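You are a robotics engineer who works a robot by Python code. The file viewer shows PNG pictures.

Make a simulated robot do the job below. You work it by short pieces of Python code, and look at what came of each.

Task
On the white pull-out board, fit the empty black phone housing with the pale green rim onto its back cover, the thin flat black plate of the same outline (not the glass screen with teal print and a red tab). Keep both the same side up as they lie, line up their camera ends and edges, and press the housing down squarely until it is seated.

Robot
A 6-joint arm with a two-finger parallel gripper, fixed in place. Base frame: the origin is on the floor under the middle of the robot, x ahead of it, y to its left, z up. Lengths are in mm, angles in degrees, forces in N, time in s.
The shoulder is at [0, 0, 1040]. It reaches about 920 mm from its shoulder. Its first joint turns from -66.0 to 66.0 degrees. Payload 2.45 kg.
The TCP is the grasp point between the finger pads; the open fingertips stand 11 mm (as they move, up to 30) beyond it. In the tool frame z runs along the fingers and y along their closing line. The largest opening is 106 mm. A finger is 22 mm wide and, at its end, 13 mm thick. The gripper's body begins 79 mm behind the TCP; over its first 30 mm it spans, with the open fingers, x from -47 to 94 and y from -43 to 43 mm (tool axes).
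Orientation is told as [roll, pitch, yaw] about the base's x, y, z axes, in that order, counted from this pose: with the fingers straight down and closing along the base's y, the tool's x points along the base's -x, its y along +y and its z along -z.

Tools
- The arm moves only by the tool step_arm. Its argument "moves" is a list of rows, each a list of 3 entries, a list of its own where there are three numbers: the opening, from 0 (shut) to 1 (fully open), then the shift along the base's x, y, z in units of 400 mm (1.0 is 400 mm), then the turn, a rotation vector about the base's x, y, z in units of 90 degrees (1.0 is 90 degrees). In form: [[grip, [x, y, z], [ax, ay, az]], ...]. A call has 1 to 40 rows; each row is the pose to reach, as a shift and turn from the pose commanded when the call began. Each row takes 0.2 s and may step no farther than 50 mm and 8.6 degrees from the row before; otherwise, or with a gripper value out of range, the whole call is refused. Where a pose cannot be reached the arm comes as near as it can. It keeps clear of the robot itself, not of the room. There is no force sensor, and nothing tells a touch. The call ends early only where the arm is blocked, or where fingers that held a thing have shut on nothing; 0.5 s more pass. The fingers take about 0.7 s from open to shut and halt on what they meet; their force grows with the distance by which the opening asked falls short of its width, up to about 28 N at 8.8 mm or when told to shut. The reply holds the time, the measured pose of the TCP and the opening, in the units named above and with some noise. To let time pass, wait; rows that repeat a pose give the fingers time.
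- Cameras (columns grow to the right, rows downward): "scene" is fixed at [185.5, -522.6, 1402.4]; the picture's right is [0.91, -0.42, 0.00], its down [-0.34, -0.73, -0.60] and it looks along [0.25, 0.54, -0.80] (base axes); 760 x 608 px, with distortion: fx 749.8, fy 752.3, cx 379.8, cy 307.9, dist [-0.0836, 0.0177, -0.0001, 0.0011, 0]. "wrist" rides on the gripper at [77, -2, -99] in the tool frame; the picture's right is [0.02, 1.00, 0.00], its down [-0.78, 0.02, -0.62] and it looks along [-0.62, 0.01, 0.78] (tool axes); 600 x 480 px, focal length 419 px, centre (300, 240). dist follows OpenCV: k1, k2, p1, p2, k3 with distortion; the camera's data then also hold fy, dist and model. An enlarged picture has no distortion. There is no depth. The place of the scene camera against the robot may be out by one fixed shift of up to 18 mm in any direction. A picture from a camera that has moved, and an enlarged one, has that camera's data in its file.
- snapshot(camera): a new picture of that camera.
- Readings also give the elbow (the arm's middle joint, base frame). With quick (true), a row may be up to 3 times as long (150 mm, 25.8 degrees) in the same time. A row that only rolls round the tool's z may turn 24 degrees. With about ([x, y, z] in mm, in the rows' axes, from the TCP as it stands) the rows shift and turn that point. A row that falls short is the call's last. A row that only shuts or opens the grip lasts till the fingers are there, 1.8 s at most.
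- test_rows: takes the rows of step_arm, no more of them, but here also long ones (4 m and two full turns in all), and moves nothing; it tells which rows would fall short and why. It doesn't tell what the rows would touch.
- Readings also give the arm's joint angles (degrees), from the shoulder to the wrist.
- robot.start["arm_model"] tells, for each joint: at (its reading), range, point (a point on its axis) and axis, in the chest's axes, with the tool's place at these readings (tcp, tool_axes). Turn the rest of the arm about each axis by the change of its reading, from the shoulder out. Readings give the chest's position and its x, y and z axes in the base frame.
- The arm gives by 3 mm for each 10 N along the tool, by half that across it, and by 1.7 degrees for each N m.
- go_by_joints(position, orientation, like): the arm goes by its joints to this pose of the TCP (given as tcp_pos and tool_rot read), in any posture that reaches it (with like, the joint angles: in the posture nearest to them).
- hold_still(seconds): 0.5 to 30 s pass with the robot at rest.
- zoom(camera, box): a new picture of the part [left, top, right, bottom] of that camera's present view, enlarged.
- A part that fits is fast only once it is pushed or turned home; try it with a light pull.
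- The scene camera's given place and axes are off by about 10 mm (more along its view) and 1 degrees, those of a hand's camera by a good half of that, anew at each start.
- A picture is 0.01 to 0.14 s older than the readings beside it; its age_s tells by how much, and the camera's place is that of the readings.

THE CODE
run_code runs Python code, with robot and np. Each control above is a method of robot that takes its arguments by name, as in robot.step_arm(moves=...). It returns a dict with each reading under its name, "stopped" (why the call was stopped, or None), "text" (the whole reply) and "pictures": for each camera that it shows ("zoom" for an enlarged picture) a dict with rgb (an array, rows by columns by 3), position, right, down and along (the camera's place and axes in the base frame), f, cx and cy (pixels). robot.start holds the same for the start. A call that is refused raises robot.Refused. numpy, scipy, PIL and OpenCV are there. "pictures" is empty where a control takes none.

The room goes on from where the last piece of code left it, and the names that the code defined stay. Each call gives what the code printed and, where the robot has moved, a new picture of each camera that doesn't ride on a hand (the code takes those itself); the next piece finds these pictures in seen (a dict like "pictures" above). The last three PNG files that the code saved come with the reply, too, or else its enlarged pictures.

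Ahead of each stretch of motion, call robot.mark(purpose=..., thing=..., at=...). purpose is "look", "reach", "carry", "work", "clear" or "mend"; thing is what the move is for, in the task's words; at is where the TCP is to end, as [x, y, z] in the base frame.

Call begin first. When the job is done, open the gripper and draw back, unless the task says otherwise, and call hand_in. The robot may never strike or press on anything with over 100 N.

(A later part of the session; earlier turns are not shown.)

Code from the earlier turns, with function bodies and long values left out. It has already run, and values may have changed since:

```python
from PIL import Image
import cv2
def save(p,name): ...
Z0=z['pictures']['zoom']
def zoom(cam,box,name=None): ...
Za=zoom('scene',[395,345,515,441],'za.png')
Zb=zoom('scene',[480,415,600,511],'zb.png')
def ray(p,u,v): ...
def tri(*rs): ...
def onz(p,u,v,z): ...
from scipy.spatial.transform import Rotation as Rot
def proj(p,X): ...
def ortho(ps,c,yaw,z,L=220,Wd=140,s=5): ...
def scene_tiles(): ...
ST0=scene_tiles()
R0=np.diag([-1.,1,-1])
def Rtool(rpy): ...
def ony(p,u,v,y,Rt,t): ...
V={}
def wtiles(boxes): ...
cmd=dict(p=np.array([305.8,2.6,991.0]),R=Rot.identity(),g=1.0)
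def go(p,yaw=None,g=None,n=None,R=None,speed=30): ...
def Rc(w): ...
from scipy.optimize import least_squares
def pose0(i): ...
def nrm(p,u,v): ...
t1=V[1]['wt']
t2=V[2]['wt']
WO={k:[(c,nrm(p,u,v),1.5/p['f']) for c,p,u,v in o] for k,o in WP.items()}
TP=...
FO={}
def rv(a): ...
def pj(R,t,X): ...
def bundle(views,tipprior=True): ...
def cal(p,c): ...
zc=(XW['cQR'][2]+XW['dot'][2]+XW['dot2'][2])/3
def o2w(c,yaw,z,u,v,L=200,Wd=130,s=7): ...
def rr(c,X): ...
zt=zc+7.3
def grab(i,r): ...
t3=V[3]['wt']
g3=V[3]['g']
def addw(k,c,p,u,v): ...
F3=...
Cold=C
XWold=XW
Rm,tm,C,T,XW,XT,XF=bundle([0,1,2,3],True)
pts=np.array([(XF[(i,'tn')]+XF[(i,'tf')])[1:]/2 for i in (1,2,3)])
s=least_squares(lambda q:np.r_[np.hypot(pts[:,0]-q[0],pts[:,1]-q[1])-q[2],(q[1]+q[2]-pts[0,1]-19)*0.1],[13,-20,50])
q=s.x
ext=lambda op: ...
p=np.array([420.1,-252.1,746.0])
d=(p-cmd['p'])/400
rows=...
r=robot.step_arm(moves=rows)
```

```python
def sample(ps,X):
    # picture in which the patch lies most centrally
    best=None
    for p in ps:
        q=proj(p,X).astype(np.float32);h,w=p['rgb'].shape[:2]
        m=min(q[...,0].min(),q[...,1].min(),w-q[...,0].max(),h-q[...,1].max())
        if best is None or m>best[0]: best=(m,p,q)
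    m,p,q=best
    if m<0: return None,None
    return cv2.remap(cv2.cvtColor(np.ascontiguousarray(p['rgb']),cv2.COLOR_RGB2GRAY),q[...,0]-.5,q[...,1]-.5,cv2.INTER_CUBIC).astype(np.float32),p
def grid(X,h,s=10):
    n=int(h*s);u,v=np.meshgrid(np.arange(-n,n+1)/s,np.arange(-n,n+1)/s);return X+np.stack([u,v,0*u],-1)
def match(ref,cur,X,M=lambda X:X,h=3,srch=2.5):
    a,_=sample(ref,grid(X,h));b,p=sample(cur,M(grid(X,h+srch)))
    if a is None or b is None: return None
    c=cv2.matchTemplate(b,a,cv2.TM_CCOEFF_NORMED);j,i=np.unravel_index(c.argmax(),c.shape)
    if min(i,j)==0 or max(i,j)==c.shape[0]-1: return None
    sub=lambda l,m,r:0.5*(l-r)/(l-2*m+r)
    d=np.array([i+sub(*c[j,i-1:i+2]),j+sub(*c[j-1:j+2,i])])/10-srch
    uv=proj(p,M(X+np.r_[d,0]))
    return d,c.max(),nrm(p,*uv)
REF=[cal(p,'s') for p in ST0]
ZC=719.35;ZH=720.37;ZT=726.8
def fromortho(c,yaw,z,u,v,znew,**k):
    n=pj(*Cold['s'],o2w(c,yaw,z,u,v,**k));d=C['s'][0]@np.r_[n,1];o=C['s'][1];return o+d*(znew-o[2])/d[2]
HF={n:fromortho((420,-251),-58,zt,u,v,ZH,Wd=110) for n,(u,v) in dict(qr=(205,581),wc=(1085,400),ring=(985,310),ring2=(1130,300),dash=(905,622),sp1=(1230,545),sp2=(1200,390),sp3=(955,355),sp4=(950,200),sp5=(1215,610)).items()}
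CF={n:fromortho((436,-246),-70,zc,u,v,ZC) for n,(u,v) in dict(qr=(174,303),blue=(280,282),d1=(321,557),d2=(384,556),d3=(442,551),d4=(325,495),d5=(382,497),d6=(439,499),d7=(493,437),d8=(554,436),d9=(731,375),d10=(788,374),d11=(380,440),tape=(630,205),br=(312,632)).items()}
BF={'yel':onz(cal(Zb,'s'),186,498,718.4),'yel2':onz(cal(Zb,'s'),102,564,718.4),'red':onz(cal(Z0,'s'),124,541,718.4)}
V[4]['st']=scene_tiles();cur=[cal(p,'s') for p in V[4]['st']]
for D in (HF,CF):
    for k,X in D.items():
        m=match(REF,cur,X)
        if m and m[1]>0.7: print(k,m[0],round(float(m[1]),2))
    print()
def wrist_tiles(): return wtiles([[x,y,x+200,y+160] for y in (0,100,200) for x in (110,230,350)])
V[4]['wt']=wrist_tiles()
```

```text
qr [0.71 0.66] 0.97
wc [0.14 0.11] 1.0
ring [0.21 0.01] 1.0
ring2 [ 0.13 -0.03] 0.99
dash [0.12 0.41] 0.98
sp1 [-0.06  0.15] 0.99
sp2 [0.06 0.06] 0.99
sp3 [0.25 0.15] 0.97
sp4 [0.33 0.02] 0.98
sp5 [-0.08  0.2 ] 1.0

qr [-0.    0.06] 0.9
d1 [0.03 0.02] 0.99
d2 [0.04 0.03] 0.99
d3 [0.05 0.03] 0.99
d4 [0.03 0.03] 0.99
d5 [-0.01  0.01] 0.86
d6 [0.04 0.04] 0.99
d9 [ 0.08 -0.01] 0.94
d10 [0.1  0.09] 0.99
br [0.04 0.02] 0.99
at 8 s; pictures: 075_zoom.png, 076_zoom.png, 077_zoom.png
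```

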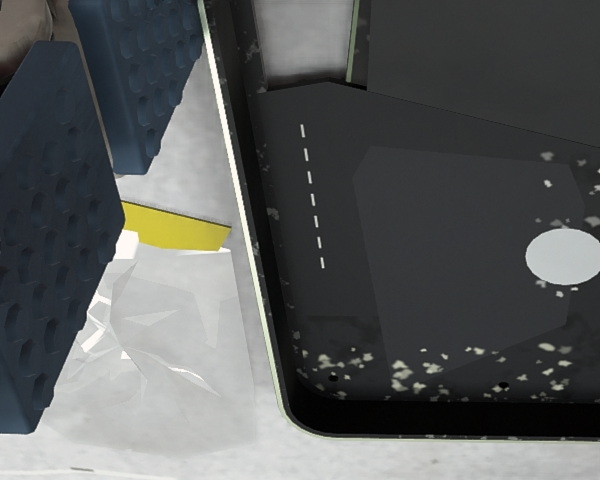

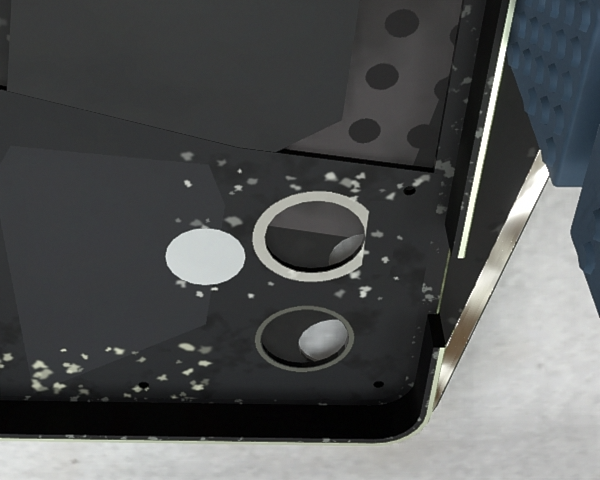

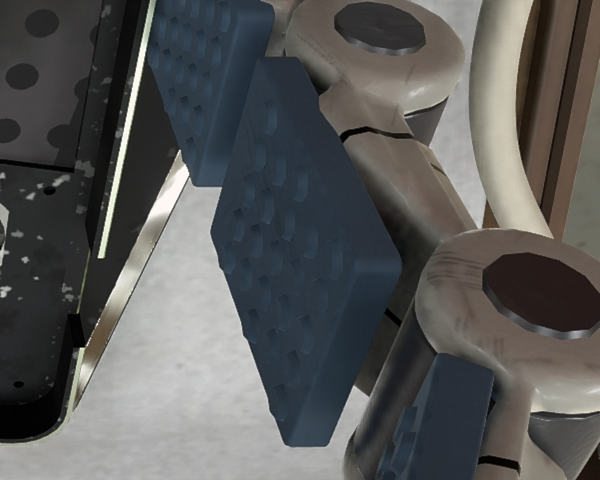

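```python
CC=np.array([435.8,-244.7,ZC]);CY=-68.12
Rcov=Rot.from_euler('z',CY,degrees=True).as_matrix()
sc=np.array([(335,45),(355,70),(385,97),(420,120),(460,140),(500,151),(540,153),(600,151),(660,145),(720,136),(758,129)],float)
from scipy.interpolate import interp1d
scd=interp1d(np.arange(len(sc)),sc,axis=0,kind='cubic')(np.linspace(0,len(sc)-1,300))
ps=cal(Z0,'s');pw=cal(V[1]['z'],1)
for uv in [(540,163),(513,195),(492,235),(476,280),(469,325),(474,365),(492,405)]:
    b=ray(pw,*uv);L=[tri(ray(ps,*a),b) for a in scd];e=np.array([l[1][0] for l in L])
    for j in range(1,299):
        if e[j]<e[j-1] and e[j]<e[j+1] and e[j]<0.5: print(uv,Rcov.T@(L[j][0]-CC),round(e[j],2))
```

```text
(540, 163) [-59.41  65.61 -11.86] 0.0
(513, 195) [-54.69  56.33   4.01] 0.01
(492, 235) [-38.95  55.88   3.35] 0.03
(476, 280) [-22.68  56.65   5.61] 0.01
(469, 325) [-7.11 59.91  8.95] 0.02
(474, 365) [ 5.18 65.94 13.37] 0.01
(492, 405) [17.97 77.06 16.31] 0.09
at 8 s; pictures: none, as the robot has not moved
```

```python
d=np.array([15.4,7.25,4.0]);dy=-10.17
robot.mark(purpose='carry',thing='phone housing',at=(cmd['p']+d).tolist())
path=[(0,2.5),(0.04,7),(0.25,10),(0.55,11),(0.82,9.5),(0.97,6.5),(1,4)]
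rows=[[cmd['g'],[d[0]*s/400,d[1]*s/400,z/400],[0,0,dy*s/90]] for s,z in path]
r=robot.step_arm(moves=rows);print(r['text'],r['stopped'])
cmd.update(p=cmd['p']+d,R=Rot.from_euler('z',dy,degrees=True)*cmd['R'])
grab(5,r)
V[5]['st']=scene_tiles();V[5]['wt']=wrist_tiles()
V[5]['g']=zoom('scene',[405,335,615,503],'g5.png')
```

```text
time: 9.2
tcp_pos: [435.0, -243.9, 749.5]
tool_rot: [-0.2, 0.0, -67.7]
opening: 76.4
joint angles: [29.2, 54.0, 0.0, 149.3, -0.2, 90.1, 38.5]
elbow: [218.8, -122.6, 1227.6]
joints allow a turn about the tool's z of: [130.0, -210.0]
chest position: [0.2, -0.1, 1040.2]
chest axes: [[1.0, 0.0, 0.0], [0.0, 1.0, 0.0], [0.0, 0.0, 1.0]] None
at 9 s; pictures: scene, w5.png, g5.png
```

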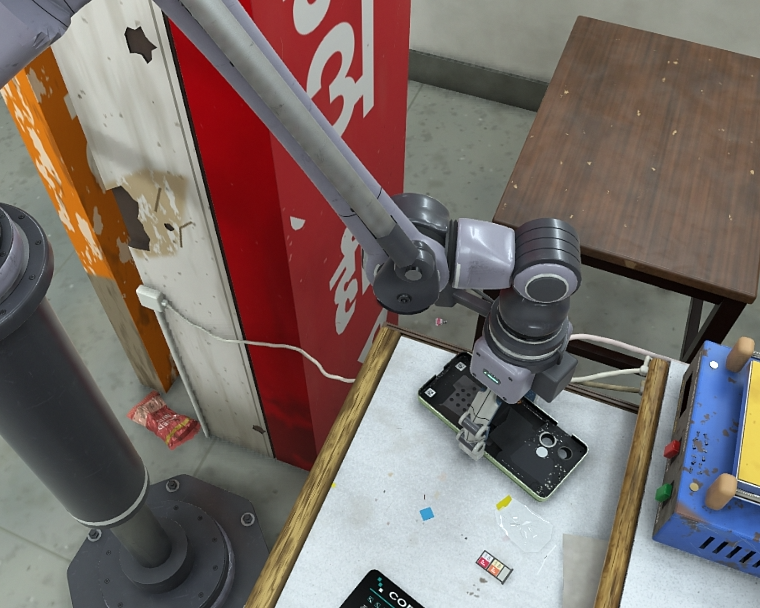

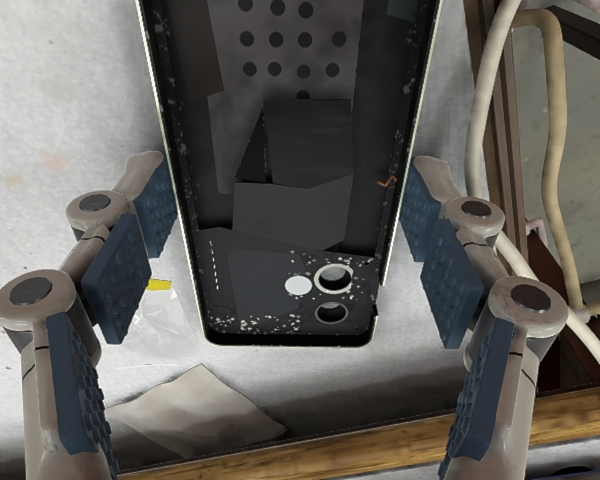

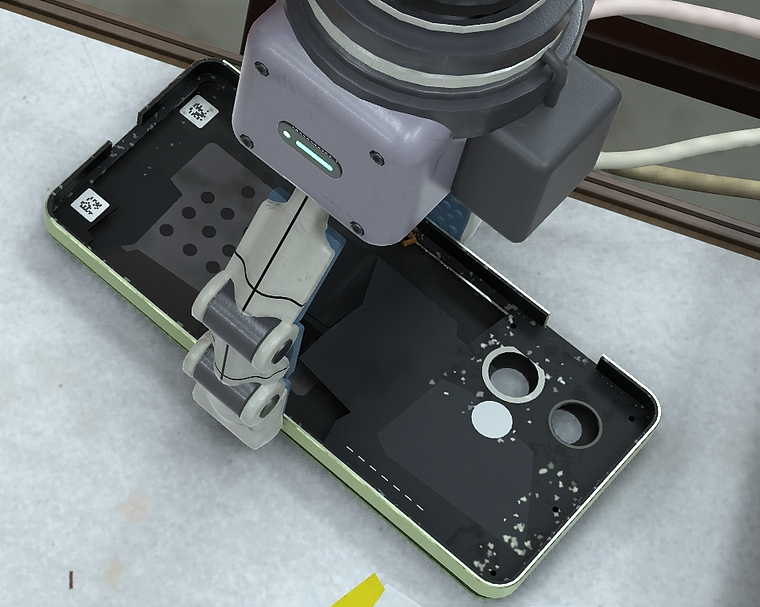

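```python
HC0=np.array([420.0,-252.25,ZC]);HY0=-57.6
REFW=[cal(p,2) for p in V[2]['wt']]
HF['foil']=XW['foil']
def measure(i,h0,dzc=0,show=True):
    cur=[cal(p,'s') for p in V[i]['st']]
    R,t=pose0(i);cw=(R@Rm,t+R@tm);curw=[cal(p,cw) for p in V[i]['wt']]
    def MH(q): 
        Rr=Rcov@rv(q[3:6])@Rot.from_euler('z',-HY0,degrees=True).as_matrix()
        return lambda X:(X-HC0)@Rr.T+CC+Rcov@q[:3]
    def MC(q):
        Rr=rv([0,0,q[3]]);return lambda X:(X-CC)@Rr.T+CC+Rcov@q[:3]
    x0=np.r_[h0,0,0,dzc,0,np.zeros(6)];obs=[]
    for nm,D,M in (('h',HF,MH(x0[:6])),('c',CF,MC(x0[6:10]))):
        for k,X in D.items():
            for cn,ref,cu in (('s',REF,cur),('w',REFW,curw)):
                m=match(ref,cu,X,M)
                if m and m[1]>0.85: obs.append((nm,k,cn,X,m[2]))
    def res(x):
        Ms=dict(h=MH(x[:6]),c=MC(x[6:10]));R2=rv(x[13:16])@R;cs=dict(s=C['s'],w=(R2@Rm,t+x[10:13]+R2@tm))
        r=[(pj(*cs[cn],Ms[nm](X))-n)*(750 if cn=='s' else 150)/0.1 for nm,k,cn,X,n in obs]
        return np.concatenate(r+[x[10:13]/0.5,x[13:16]/0.08,[(x[8]-dzc)/(0.05 if dzc==0 else 5)]])
    s=least_squares(res,x0,loss='soft_l1');x=s.x
    if show: print([(o[0]+o[2],o[1],round(float(np.hypot(*s.fun[2*j:2*j+2]))/10,2)) for j,o in enumerate(obs)])
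    print('housing (cover frame) xyz, rot',x[:6],'cover xyz,yaw',x[6:10],'tcp',t+x[10:13])
    return x
x5=measure(5,np.array([0,0,4,0,0,0.]))
```

```text
[('hs', 'qr', 0.01), ('hs', 'wc', 0.02), ('hw', 'wc', 0.01), ('hs', 'ring', 0.08), ('hw', 'ring', 0.05), ('hs', 'dash', 0.02), ('hw', 'dash', 0.02), ('hs', 'sp1', 0.01), ('hw', 'sp1', 0.01), ('hs', 'sp2', 0.01), ('hw', 'sp2', 0.02), ('hs', 'sp3', 0.0), ('hw', 'sp3', 0.02), ('hs', 'sp4', 0.06), ('hw', 'sp4', 0.03), ('hs', 'sp5', 0.02), ('hw', 'sp5', 0.01), ('cs', 'qr', 0.01), ('cs', 'd1', 0.01), ('cs', 'd2', 0.01), ('cw', 'd2', 0.02), ('cw', 'd3', 0.01), ('cs', 'd4', 0.0), ('cs', 'd5', 0.01), ('cw', 'd5', 0.01), ('cw', 'd6', 0.01), ('cs', 'd11', 0.02), ('cw', 'd11', 0.03), ('cs', 'br', 0.02)]
housing (cover frame) xyz, rot [ 0.71 -0.27  3.31 -0.15  0.11  0.38] cover xyz,yaw [-0.03  0.09 -0.    0.06] tcp [ 435.45 -244.21  749.38]
at 9 s; pictures: none, as the robot has not moved
```

```python
d=Rcov@np.array([-0.74,0.36,-2.8])
dR=Rot.from_rotvec(Rcov@np.array([0.15,-0.11,-0.32]),degrees=True)
robot.mark(purpose='carry',thing='phone housing',at=(cmd['p']+d).tolist())
r=go(cmd['p']+d,R=dR*cmd['R'],n=2)
grab(6,r)
V[6]['st']=scene_tiles();V[6]['wt']=wrist_tiles()
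V[6]['g']=zoom('scene',[405,335,615,503],'g6.png')
x6=measure(6,np.array([0,0,0.5,0,0,0.]))
```

```text
time: 9.9
tcp_pos: [435.3, -242.6, 748.0]
tool_rot: [-0.3, 0.0, -68.2]
opening: 76.4
joint angles: [29.1, 54.3, 0.0, 149.5, -0.2, 90.1, 39.1]
elbow: [221.4, -122.4, 1221.4]
joints allow a turn about the tool's z of: [130.0, -210.0]
chest position: [0.2, -0.1, 1040.2]
chest axes: [[1.0, 0.0, 0.0], [0.0, 1.0, 0.0], [0.0, 0.0, 1.0]] None
[('hs', 'qr', 0.01), ('hs', 'wc', 0.01), ('hw', 'wc', 0.01), ('hs', 'ring', 0.0), ('hs', 'dash', 0.06), ('hw', 'dash', 0.02), ('hs', 'sp1', 0.02), ('hw', 'sp1', 0.01), ('hs', 'sp2', 0.02), ('hw', 'sp2', 0.01), ('hs', 'sp3', 0.01), ('hw', 'sp3', 0.02), ('hs', 'sp4', 0.02), ('hw', 'sp4', 0.02), ('hs', 'sp5', 0.03), ('hw', 'sp5', 0.02), ('cs', 'qr', 0.01), ('cs', 'd1', 0.01), ('cs', 'd2', 0.01), ('cw', 'd2', 0.02), ('cw', 'd3', 0.01), ('cs', 'd4', 0.0), ('cs', 'd5', 0.01), ('cw', 'd5', 0.01), ('cw', 'd6', 0.01), ('cs', 'd11', 0.03), ('cw', 'd11', 0.02), ('cs', 'br', 0.01)]
housing (cover frame) xyz, rot [-0.01  0.48  1.56 -0.17  0.12 -0.09] cover xyz,yaw [-0.03  0.11  0.    0.06] tcp [ 435.93 -243.27  747.64]
at 10 s; pictures: scene, w6.png, g6.png
```

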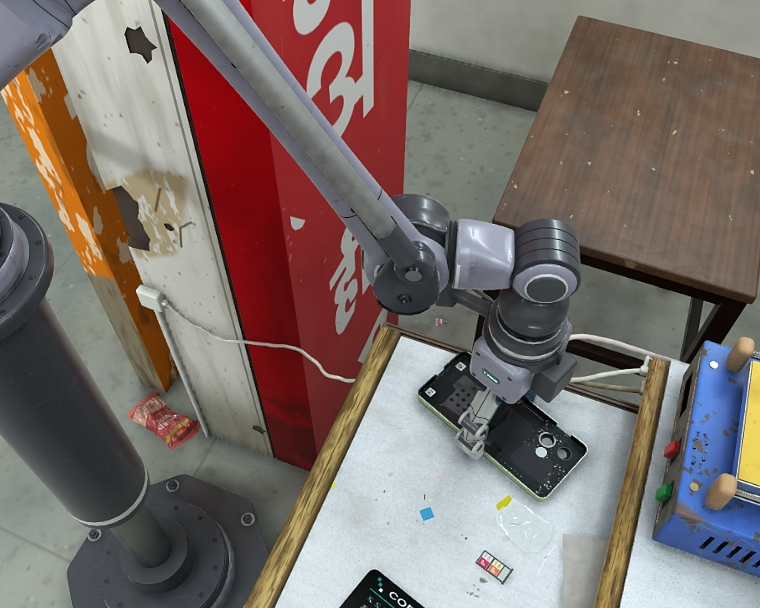

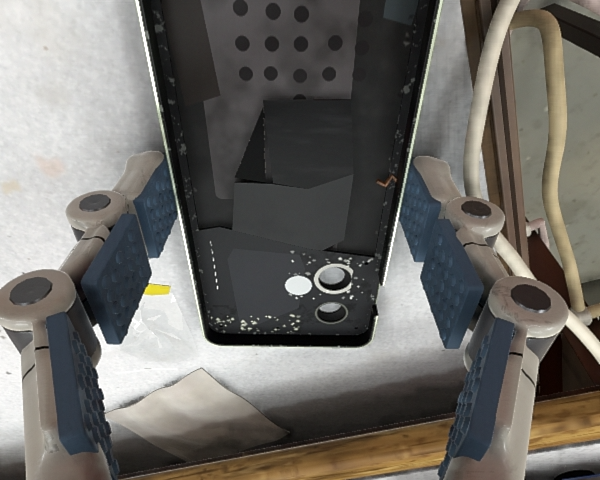

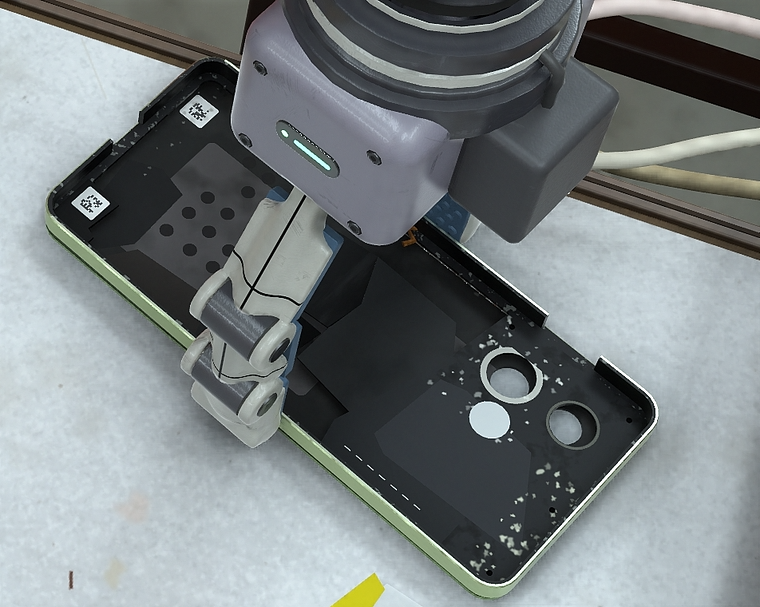

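```python
d=Rcov@np.array([0,-0.3,-9.2])
robot.mark(purpose='work',thing='phone housing',at=[435.7,-243.4,745.5])
rows=[[cmd['g'],[d[0]/400,d[1]/400,z/400],[0,0,0.1/90]] for z in (-1.0,-2.5,-5,-7.5,-9.2)]
r=robot.step_arm(moves=rows);print(r['text'],r['stopped'])
cmd.update(p=cmd['p']+d,R=Rot.from_euler('z',0.1,degrees=True)*cmd['R'])
grab(7,r)
V[7]['st']=scene_tiles();V[7]['wt']=wrist_tiles()
V[7]['g']=zoom('scene',[405,335,615,503],'g7.png')
x7=measure(7,np.array([0,0,0,0,0,0.]));print(cmd['p'])
```

```text
time: 11.2
tcp_pos: [435.9, -243.2, 745.9]
tool_rot: [-0.2, 0.0, -68.2]
opening: 76.4
joint angles: [29.1, 54.6, 0.0, 149.8, -0.1, 90.1, 39.1]
elbow: [220.0, -124.8, 1223.8]
joints allow a turn about the tool's z of: [130.0, -210.0]
chest position: [0.0, 0.0, 1040.2]
chest axes: [[1.0, 0.0, 0.0002], [0.0, 1.0, -0.0001], [-0.0002, 0.0001, 1.0]] None
[('hs', 'qr', 0.02), ('hs', 'wc', 0.01), ('hw', 'wc', 0.02), ('hs', 'ring', 0.03), ('hs', 'dash', 0.01), ('hw', 'dash', 0.01), ('hs', 'sp1', 0.01), ('hs', 'sp2', 0.01), ('hs', 'sp3', 0.01), ('hw', 'sp3', 0.02), ('hs', 'sp4', 0.01), ('hw', 'sp4', 0.04), ('hs', 'sp5', 0.01), ('cs', 'qr', 0.01), ('cs', 'd1', 0.01), ('cs', 'd2', 0.01), ('cw', 'd2', 0.04), ('cw', 'd3', 0.02), ('cs', 'd4', 0.01), ('cs', 'd5', 0.01), ('cw', 'd5', 0.01), ('cw', 'd6', 0.02), ('cs', 'd11', 0.03), ('cw', 'd11', 0.04), ('cs', 'br', 0.01)]
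housing (cover frame) xyz, rot [-0.09  0.17 -0.09 -0.05  0.09 -0.08] cover xyz,yaw [ 0.03 -0.03 -0.    0.07] tcp [ 435.56 -243.45  745.56]
[ 435.28 -244.14  738.  ]
at 11 s; pictures: scene, w7.png, g7.png
```

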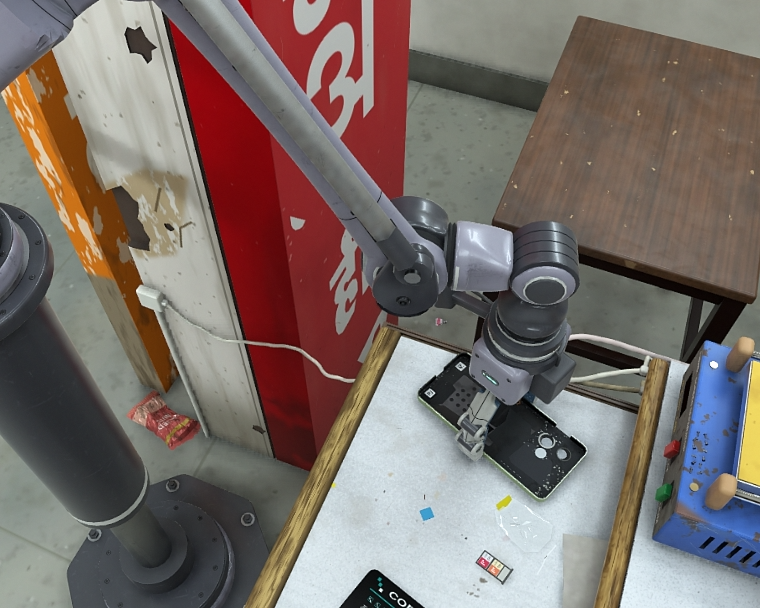

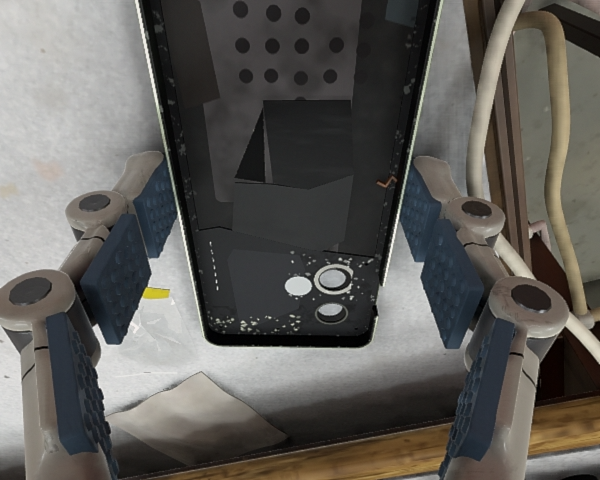

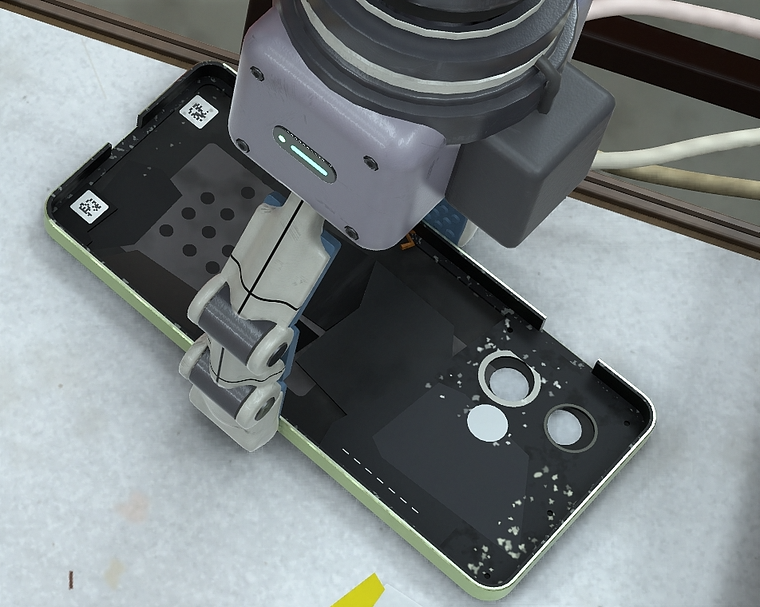

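```python
Image.fromarray(ortho([cal(p,'s') for p in [V[7]['g']]+V[7]['st']],CC,CY,ZC,L=200,Wd=110,s=7)).save('o7.png')
robot.mark(purpose='work',thing='phone housing',at=[435.5,-243.8,751])
r=go(cmd['p']+[0,0,13],n=4)
grab(8,r)
V[8]['st']=scene_tiles();V[8]['wt']=wrist_tiles()
V[8]['g']=zoom('scene',[405,335,615,503],'g8.png')
x8=measure(8,np.array([0,0,4.5,0,0,0.]),dzc=2.2);print(cmd['p'])
```

```text
time: 12.3
tcp_pos: [434.9, -242.4, 752.7]
tool_rot: [-0.3, 0.0, -68.2]
opening: 76.4
joint angles: [29.2, 53.8, 0.0, 149.1, -0.2, 90.1, 39.1]
elbow: [223.0, -123.4, 1221.7]
joints allow a turn about the tool's z of: [130.0, -210.0]
chest position: [0.2, -0.1, 1040.2]
chest axes: [[1.0, 0.0, 0.0], [0.0, 1.0, 0.0], [0.0, 0.0, 1.0]] None
[('hs', 'qr', 0.03), ('hs', 'wc', 0.01), ('hw', 'wc', 0.01), ('hs', 'ring', 0.05), ('hw', 'ring', 0.04), ('hw', 'ring2', 0.02), ('hs', 'dash', 0.0), ('hw', 'dash', 0.0), ('hs', 'sp1', 0.01), ('hw', 'sp1', 0.01), ('hs', 'sp2', 0.02), ('hw', 'sp2', 0.01), ('hs', 'sp3', 0.01), ('hw', 'sp3', 0.02), ('hs', 'sp4', 0.07), ('hw', 'sp4', 0.05), ('hs', 'sp5', 0.03), ('hw', 'sp5', 0.01), ('cs', 'qr', 0.01), ('cs', 'd1', 0.01), ('cs', 'd2', 0.01), ('cw', 'd2', 0.01), ('cw', 'd3', 0.01), ('cs', 'd4', 0.01), ('cs', 'd5', 0.0), ('cw', 'd5', 0.0), ('cw', 'd6', 0.02), ('cs', 'd11', 0.03), ('cw', 'd11', 0.01), ('cs', 'br', 0.03)]
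housing (cover frame) xyz, rot [ 0.37 -0.43  5.39 -0.11  0.03 -0.15] cover xyz,yaw [ 0.44 -0.55  5.25  0.03] tcp [ 435.21 -243.92  751.29]
[ 435.28 -244.14  751.  ]
at 12 s; pictures: scene, o7.png, w8.png, g8.png
```

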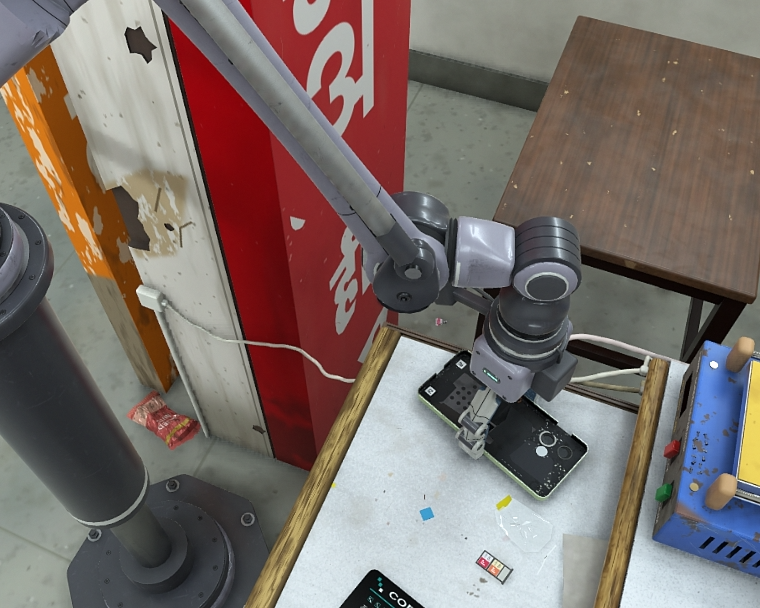

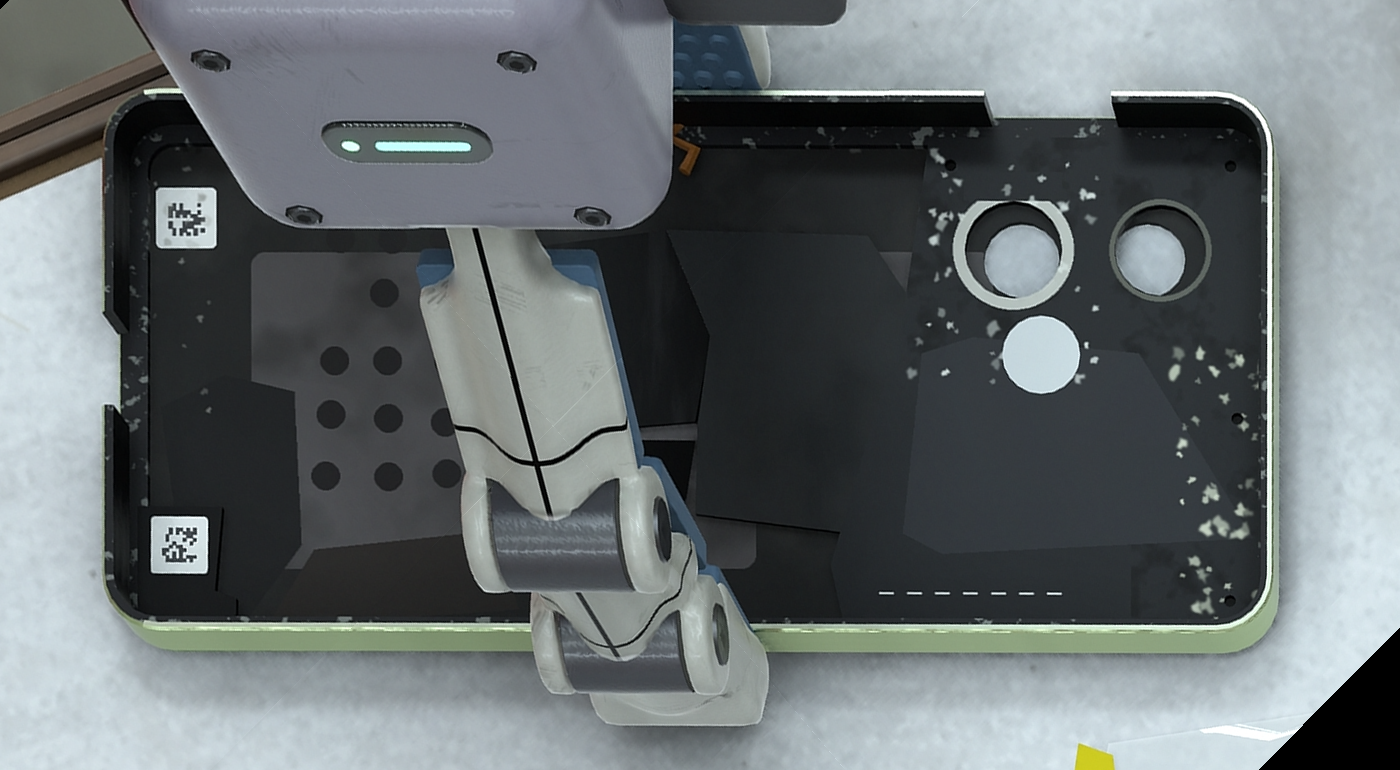

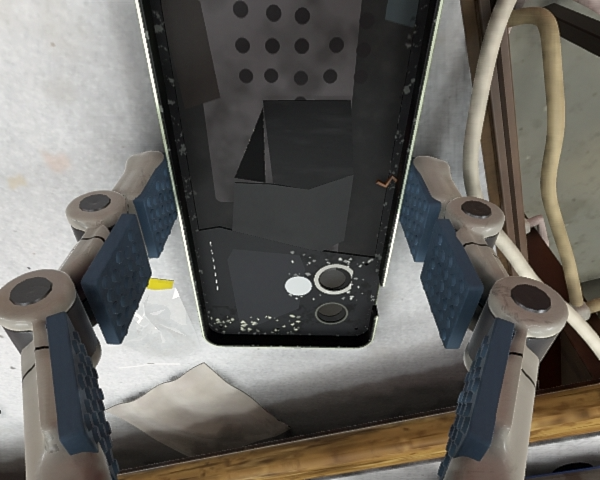

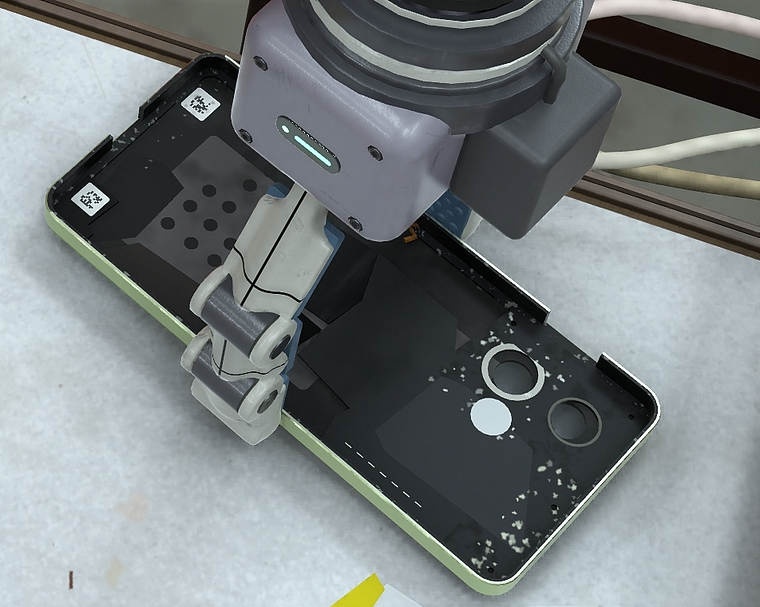

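```python
robot.mark(purpose='carry',thing='phone housing with its back cover',at=[435.4,-244,745.6])
r=go(cmd['p']+[0,0,-6.2],n=3)
robot.mark(purpose='clear',thing='phone housing with its back cover',at=[418,-202,850])
rows=[[g/106,[x/400,y/400,z/400],[0,0,0]] for g,x,y,z in [(83,0,0,0),(83,0,0,6),(84,-1,2,22),(94,-5,12,48),(104,-11,27,76),(106,-15.5,38,97),(106,-17,42,105)]]
r=robot.step_arm(moves=rows);print(r['text'],r['stopped'])
cmd.update(p=cmd['p']+[-17,42,105],g=1.0)
grab(9,r)
V[9]['st']=scene_tiles();V[9]['wt']=wrist_tiles()
V[9]['g']=zoom('scene',[405,335,615,503],'g9.png')
x9=measure(9,np.array([0,0,0,0,0,0.]))
```

```text
time: 13.0
tcp_pos: [435.8, -243.5, 745.2]
tool_rot: [-0.3, 0.0, -68.2]
opening: 76.4
joint angles: [29.1, 54.6, 0.0, 149.7, -0.2, 90.1, 39.1]
elbow: [220.3, -123.7, 1221.9]
joints allow a turn about the tool's z of: [130.0, -210.0]
chest position: [0.1, -0.1, 1040.2]
chest axes: [[1.0, 0.0, 0.0001], [0.0, 1.0, 0.0], [-0.0001, 0.0, 1.0]] None
time: 15.1
tcp_pos: [418.7, -201.3, 851.0]
tool_rot: [-0.3, -0.1, -68.2]
opening: 106.1
joint angles: [25.6, 35.0, 0.0, 139.6, -0.2, 90.1, 42.6]
elbow: [162.2, -76.5, 1298.3]
joints allow a turn about the tool's z of: [130.0, -210.0]
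chest position: [0.2, -0.1, 1040.2]
chest axes: [[1.0, 0.0, 0.0], [0.0, 1.0, 0.0], [0.0, 0.0, 1.0]] None
[('hs', 'qr', 0.02), ('hw', 'qr', 0.04), ('hs', 'wc', 0.01), ('hw', 'wc', 0.01), ('hs', 'ring', 0.03), ('hw', 'ring', 0.01), ('hs', 'dash', 0.03), ('hw', 'dash', 0.01), ('hs', 'sp1', 0.0), ('hw', 'sp1', 0.01), ('hs', 'sp2', 0.01), ('hw', 'sp2', 0.0), ('hs', 'sp3', 0.0), ('hw', 'sp3', 0.01), ('hs', 'sp4', 0.01), ('hw', 'sp4', 0.01), ('hs', 'sp5', 0.0), ('hw', 'sp5', 0.01), ('cs', 'qr', 0.01), ('cw', 'qr', 0.02), ('cs', 'blue', 0.01), ('cw', 'blue', 0.01), ('cs', 'd1', 0.0), ('cw', 'd1', 0.01), ('cs', 'd2', 0.01), ('cw', 'd2', 0.01), ('cs', 'd3', 0.01), ('cw', 'd3', 0.01), ('cs', 'd4', 0.01), ('cw', 'd4', 0.01), ('cs', 'd5', 0.0), ('cw', 'd5', 0.01), ('cs', 'd6', 0.01), ('cw', 'd6', 0.01), ('cs', 'd11', 0.02), ('cw', 'd11', 0.01), ('cs', 'br', 0.02), ('cw', 'br', 0.01)]
housing (cover frame) xyz, rot [ 0.26 -0.04  0.13  0.    0.08 -0.09] cover xyz,yaw [ 0.32 -0.2   0.01  0.05] tcp [ 418.97 -201.81  849.67]
at 15 s; pictures: scene, w9.png, g9.png
```

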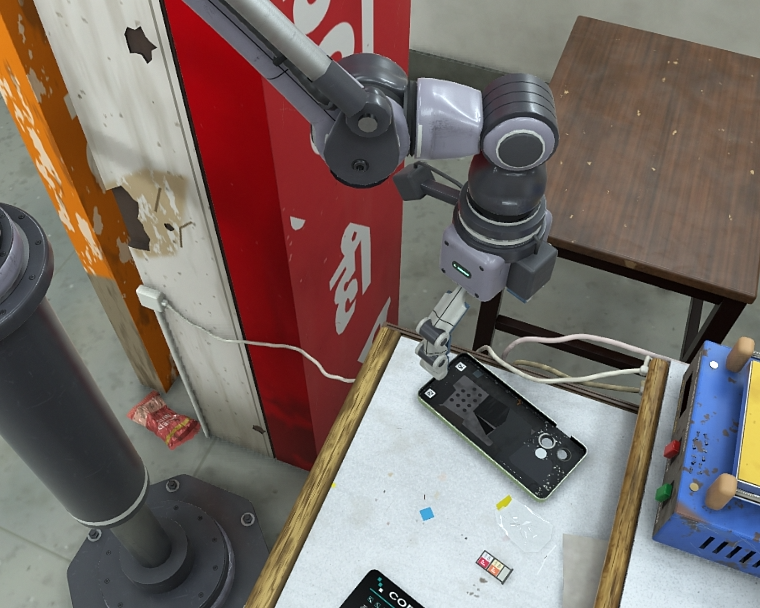

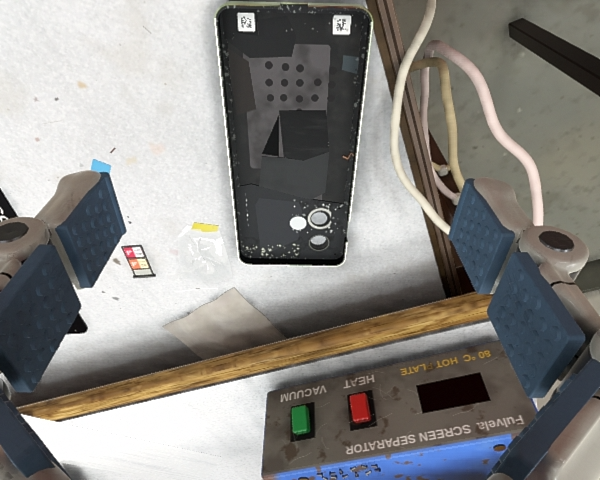

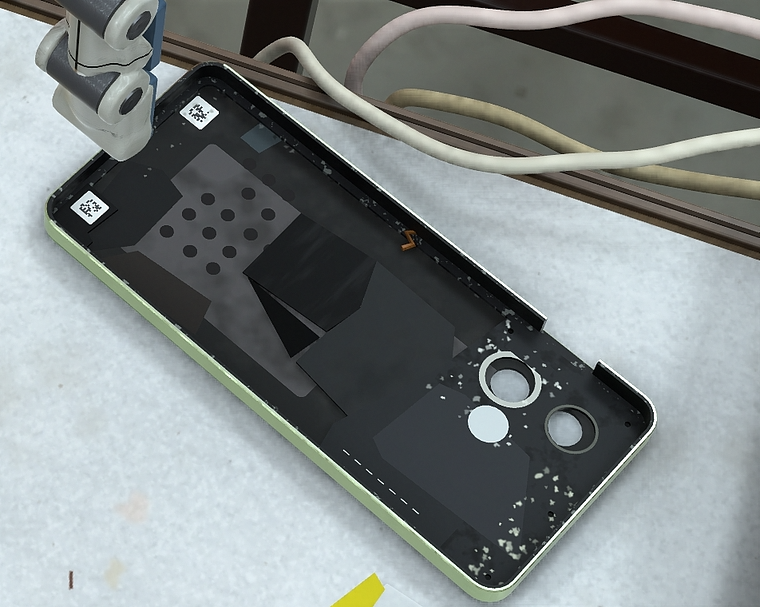

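Request:
hand_in()

```text
Handed in.
```

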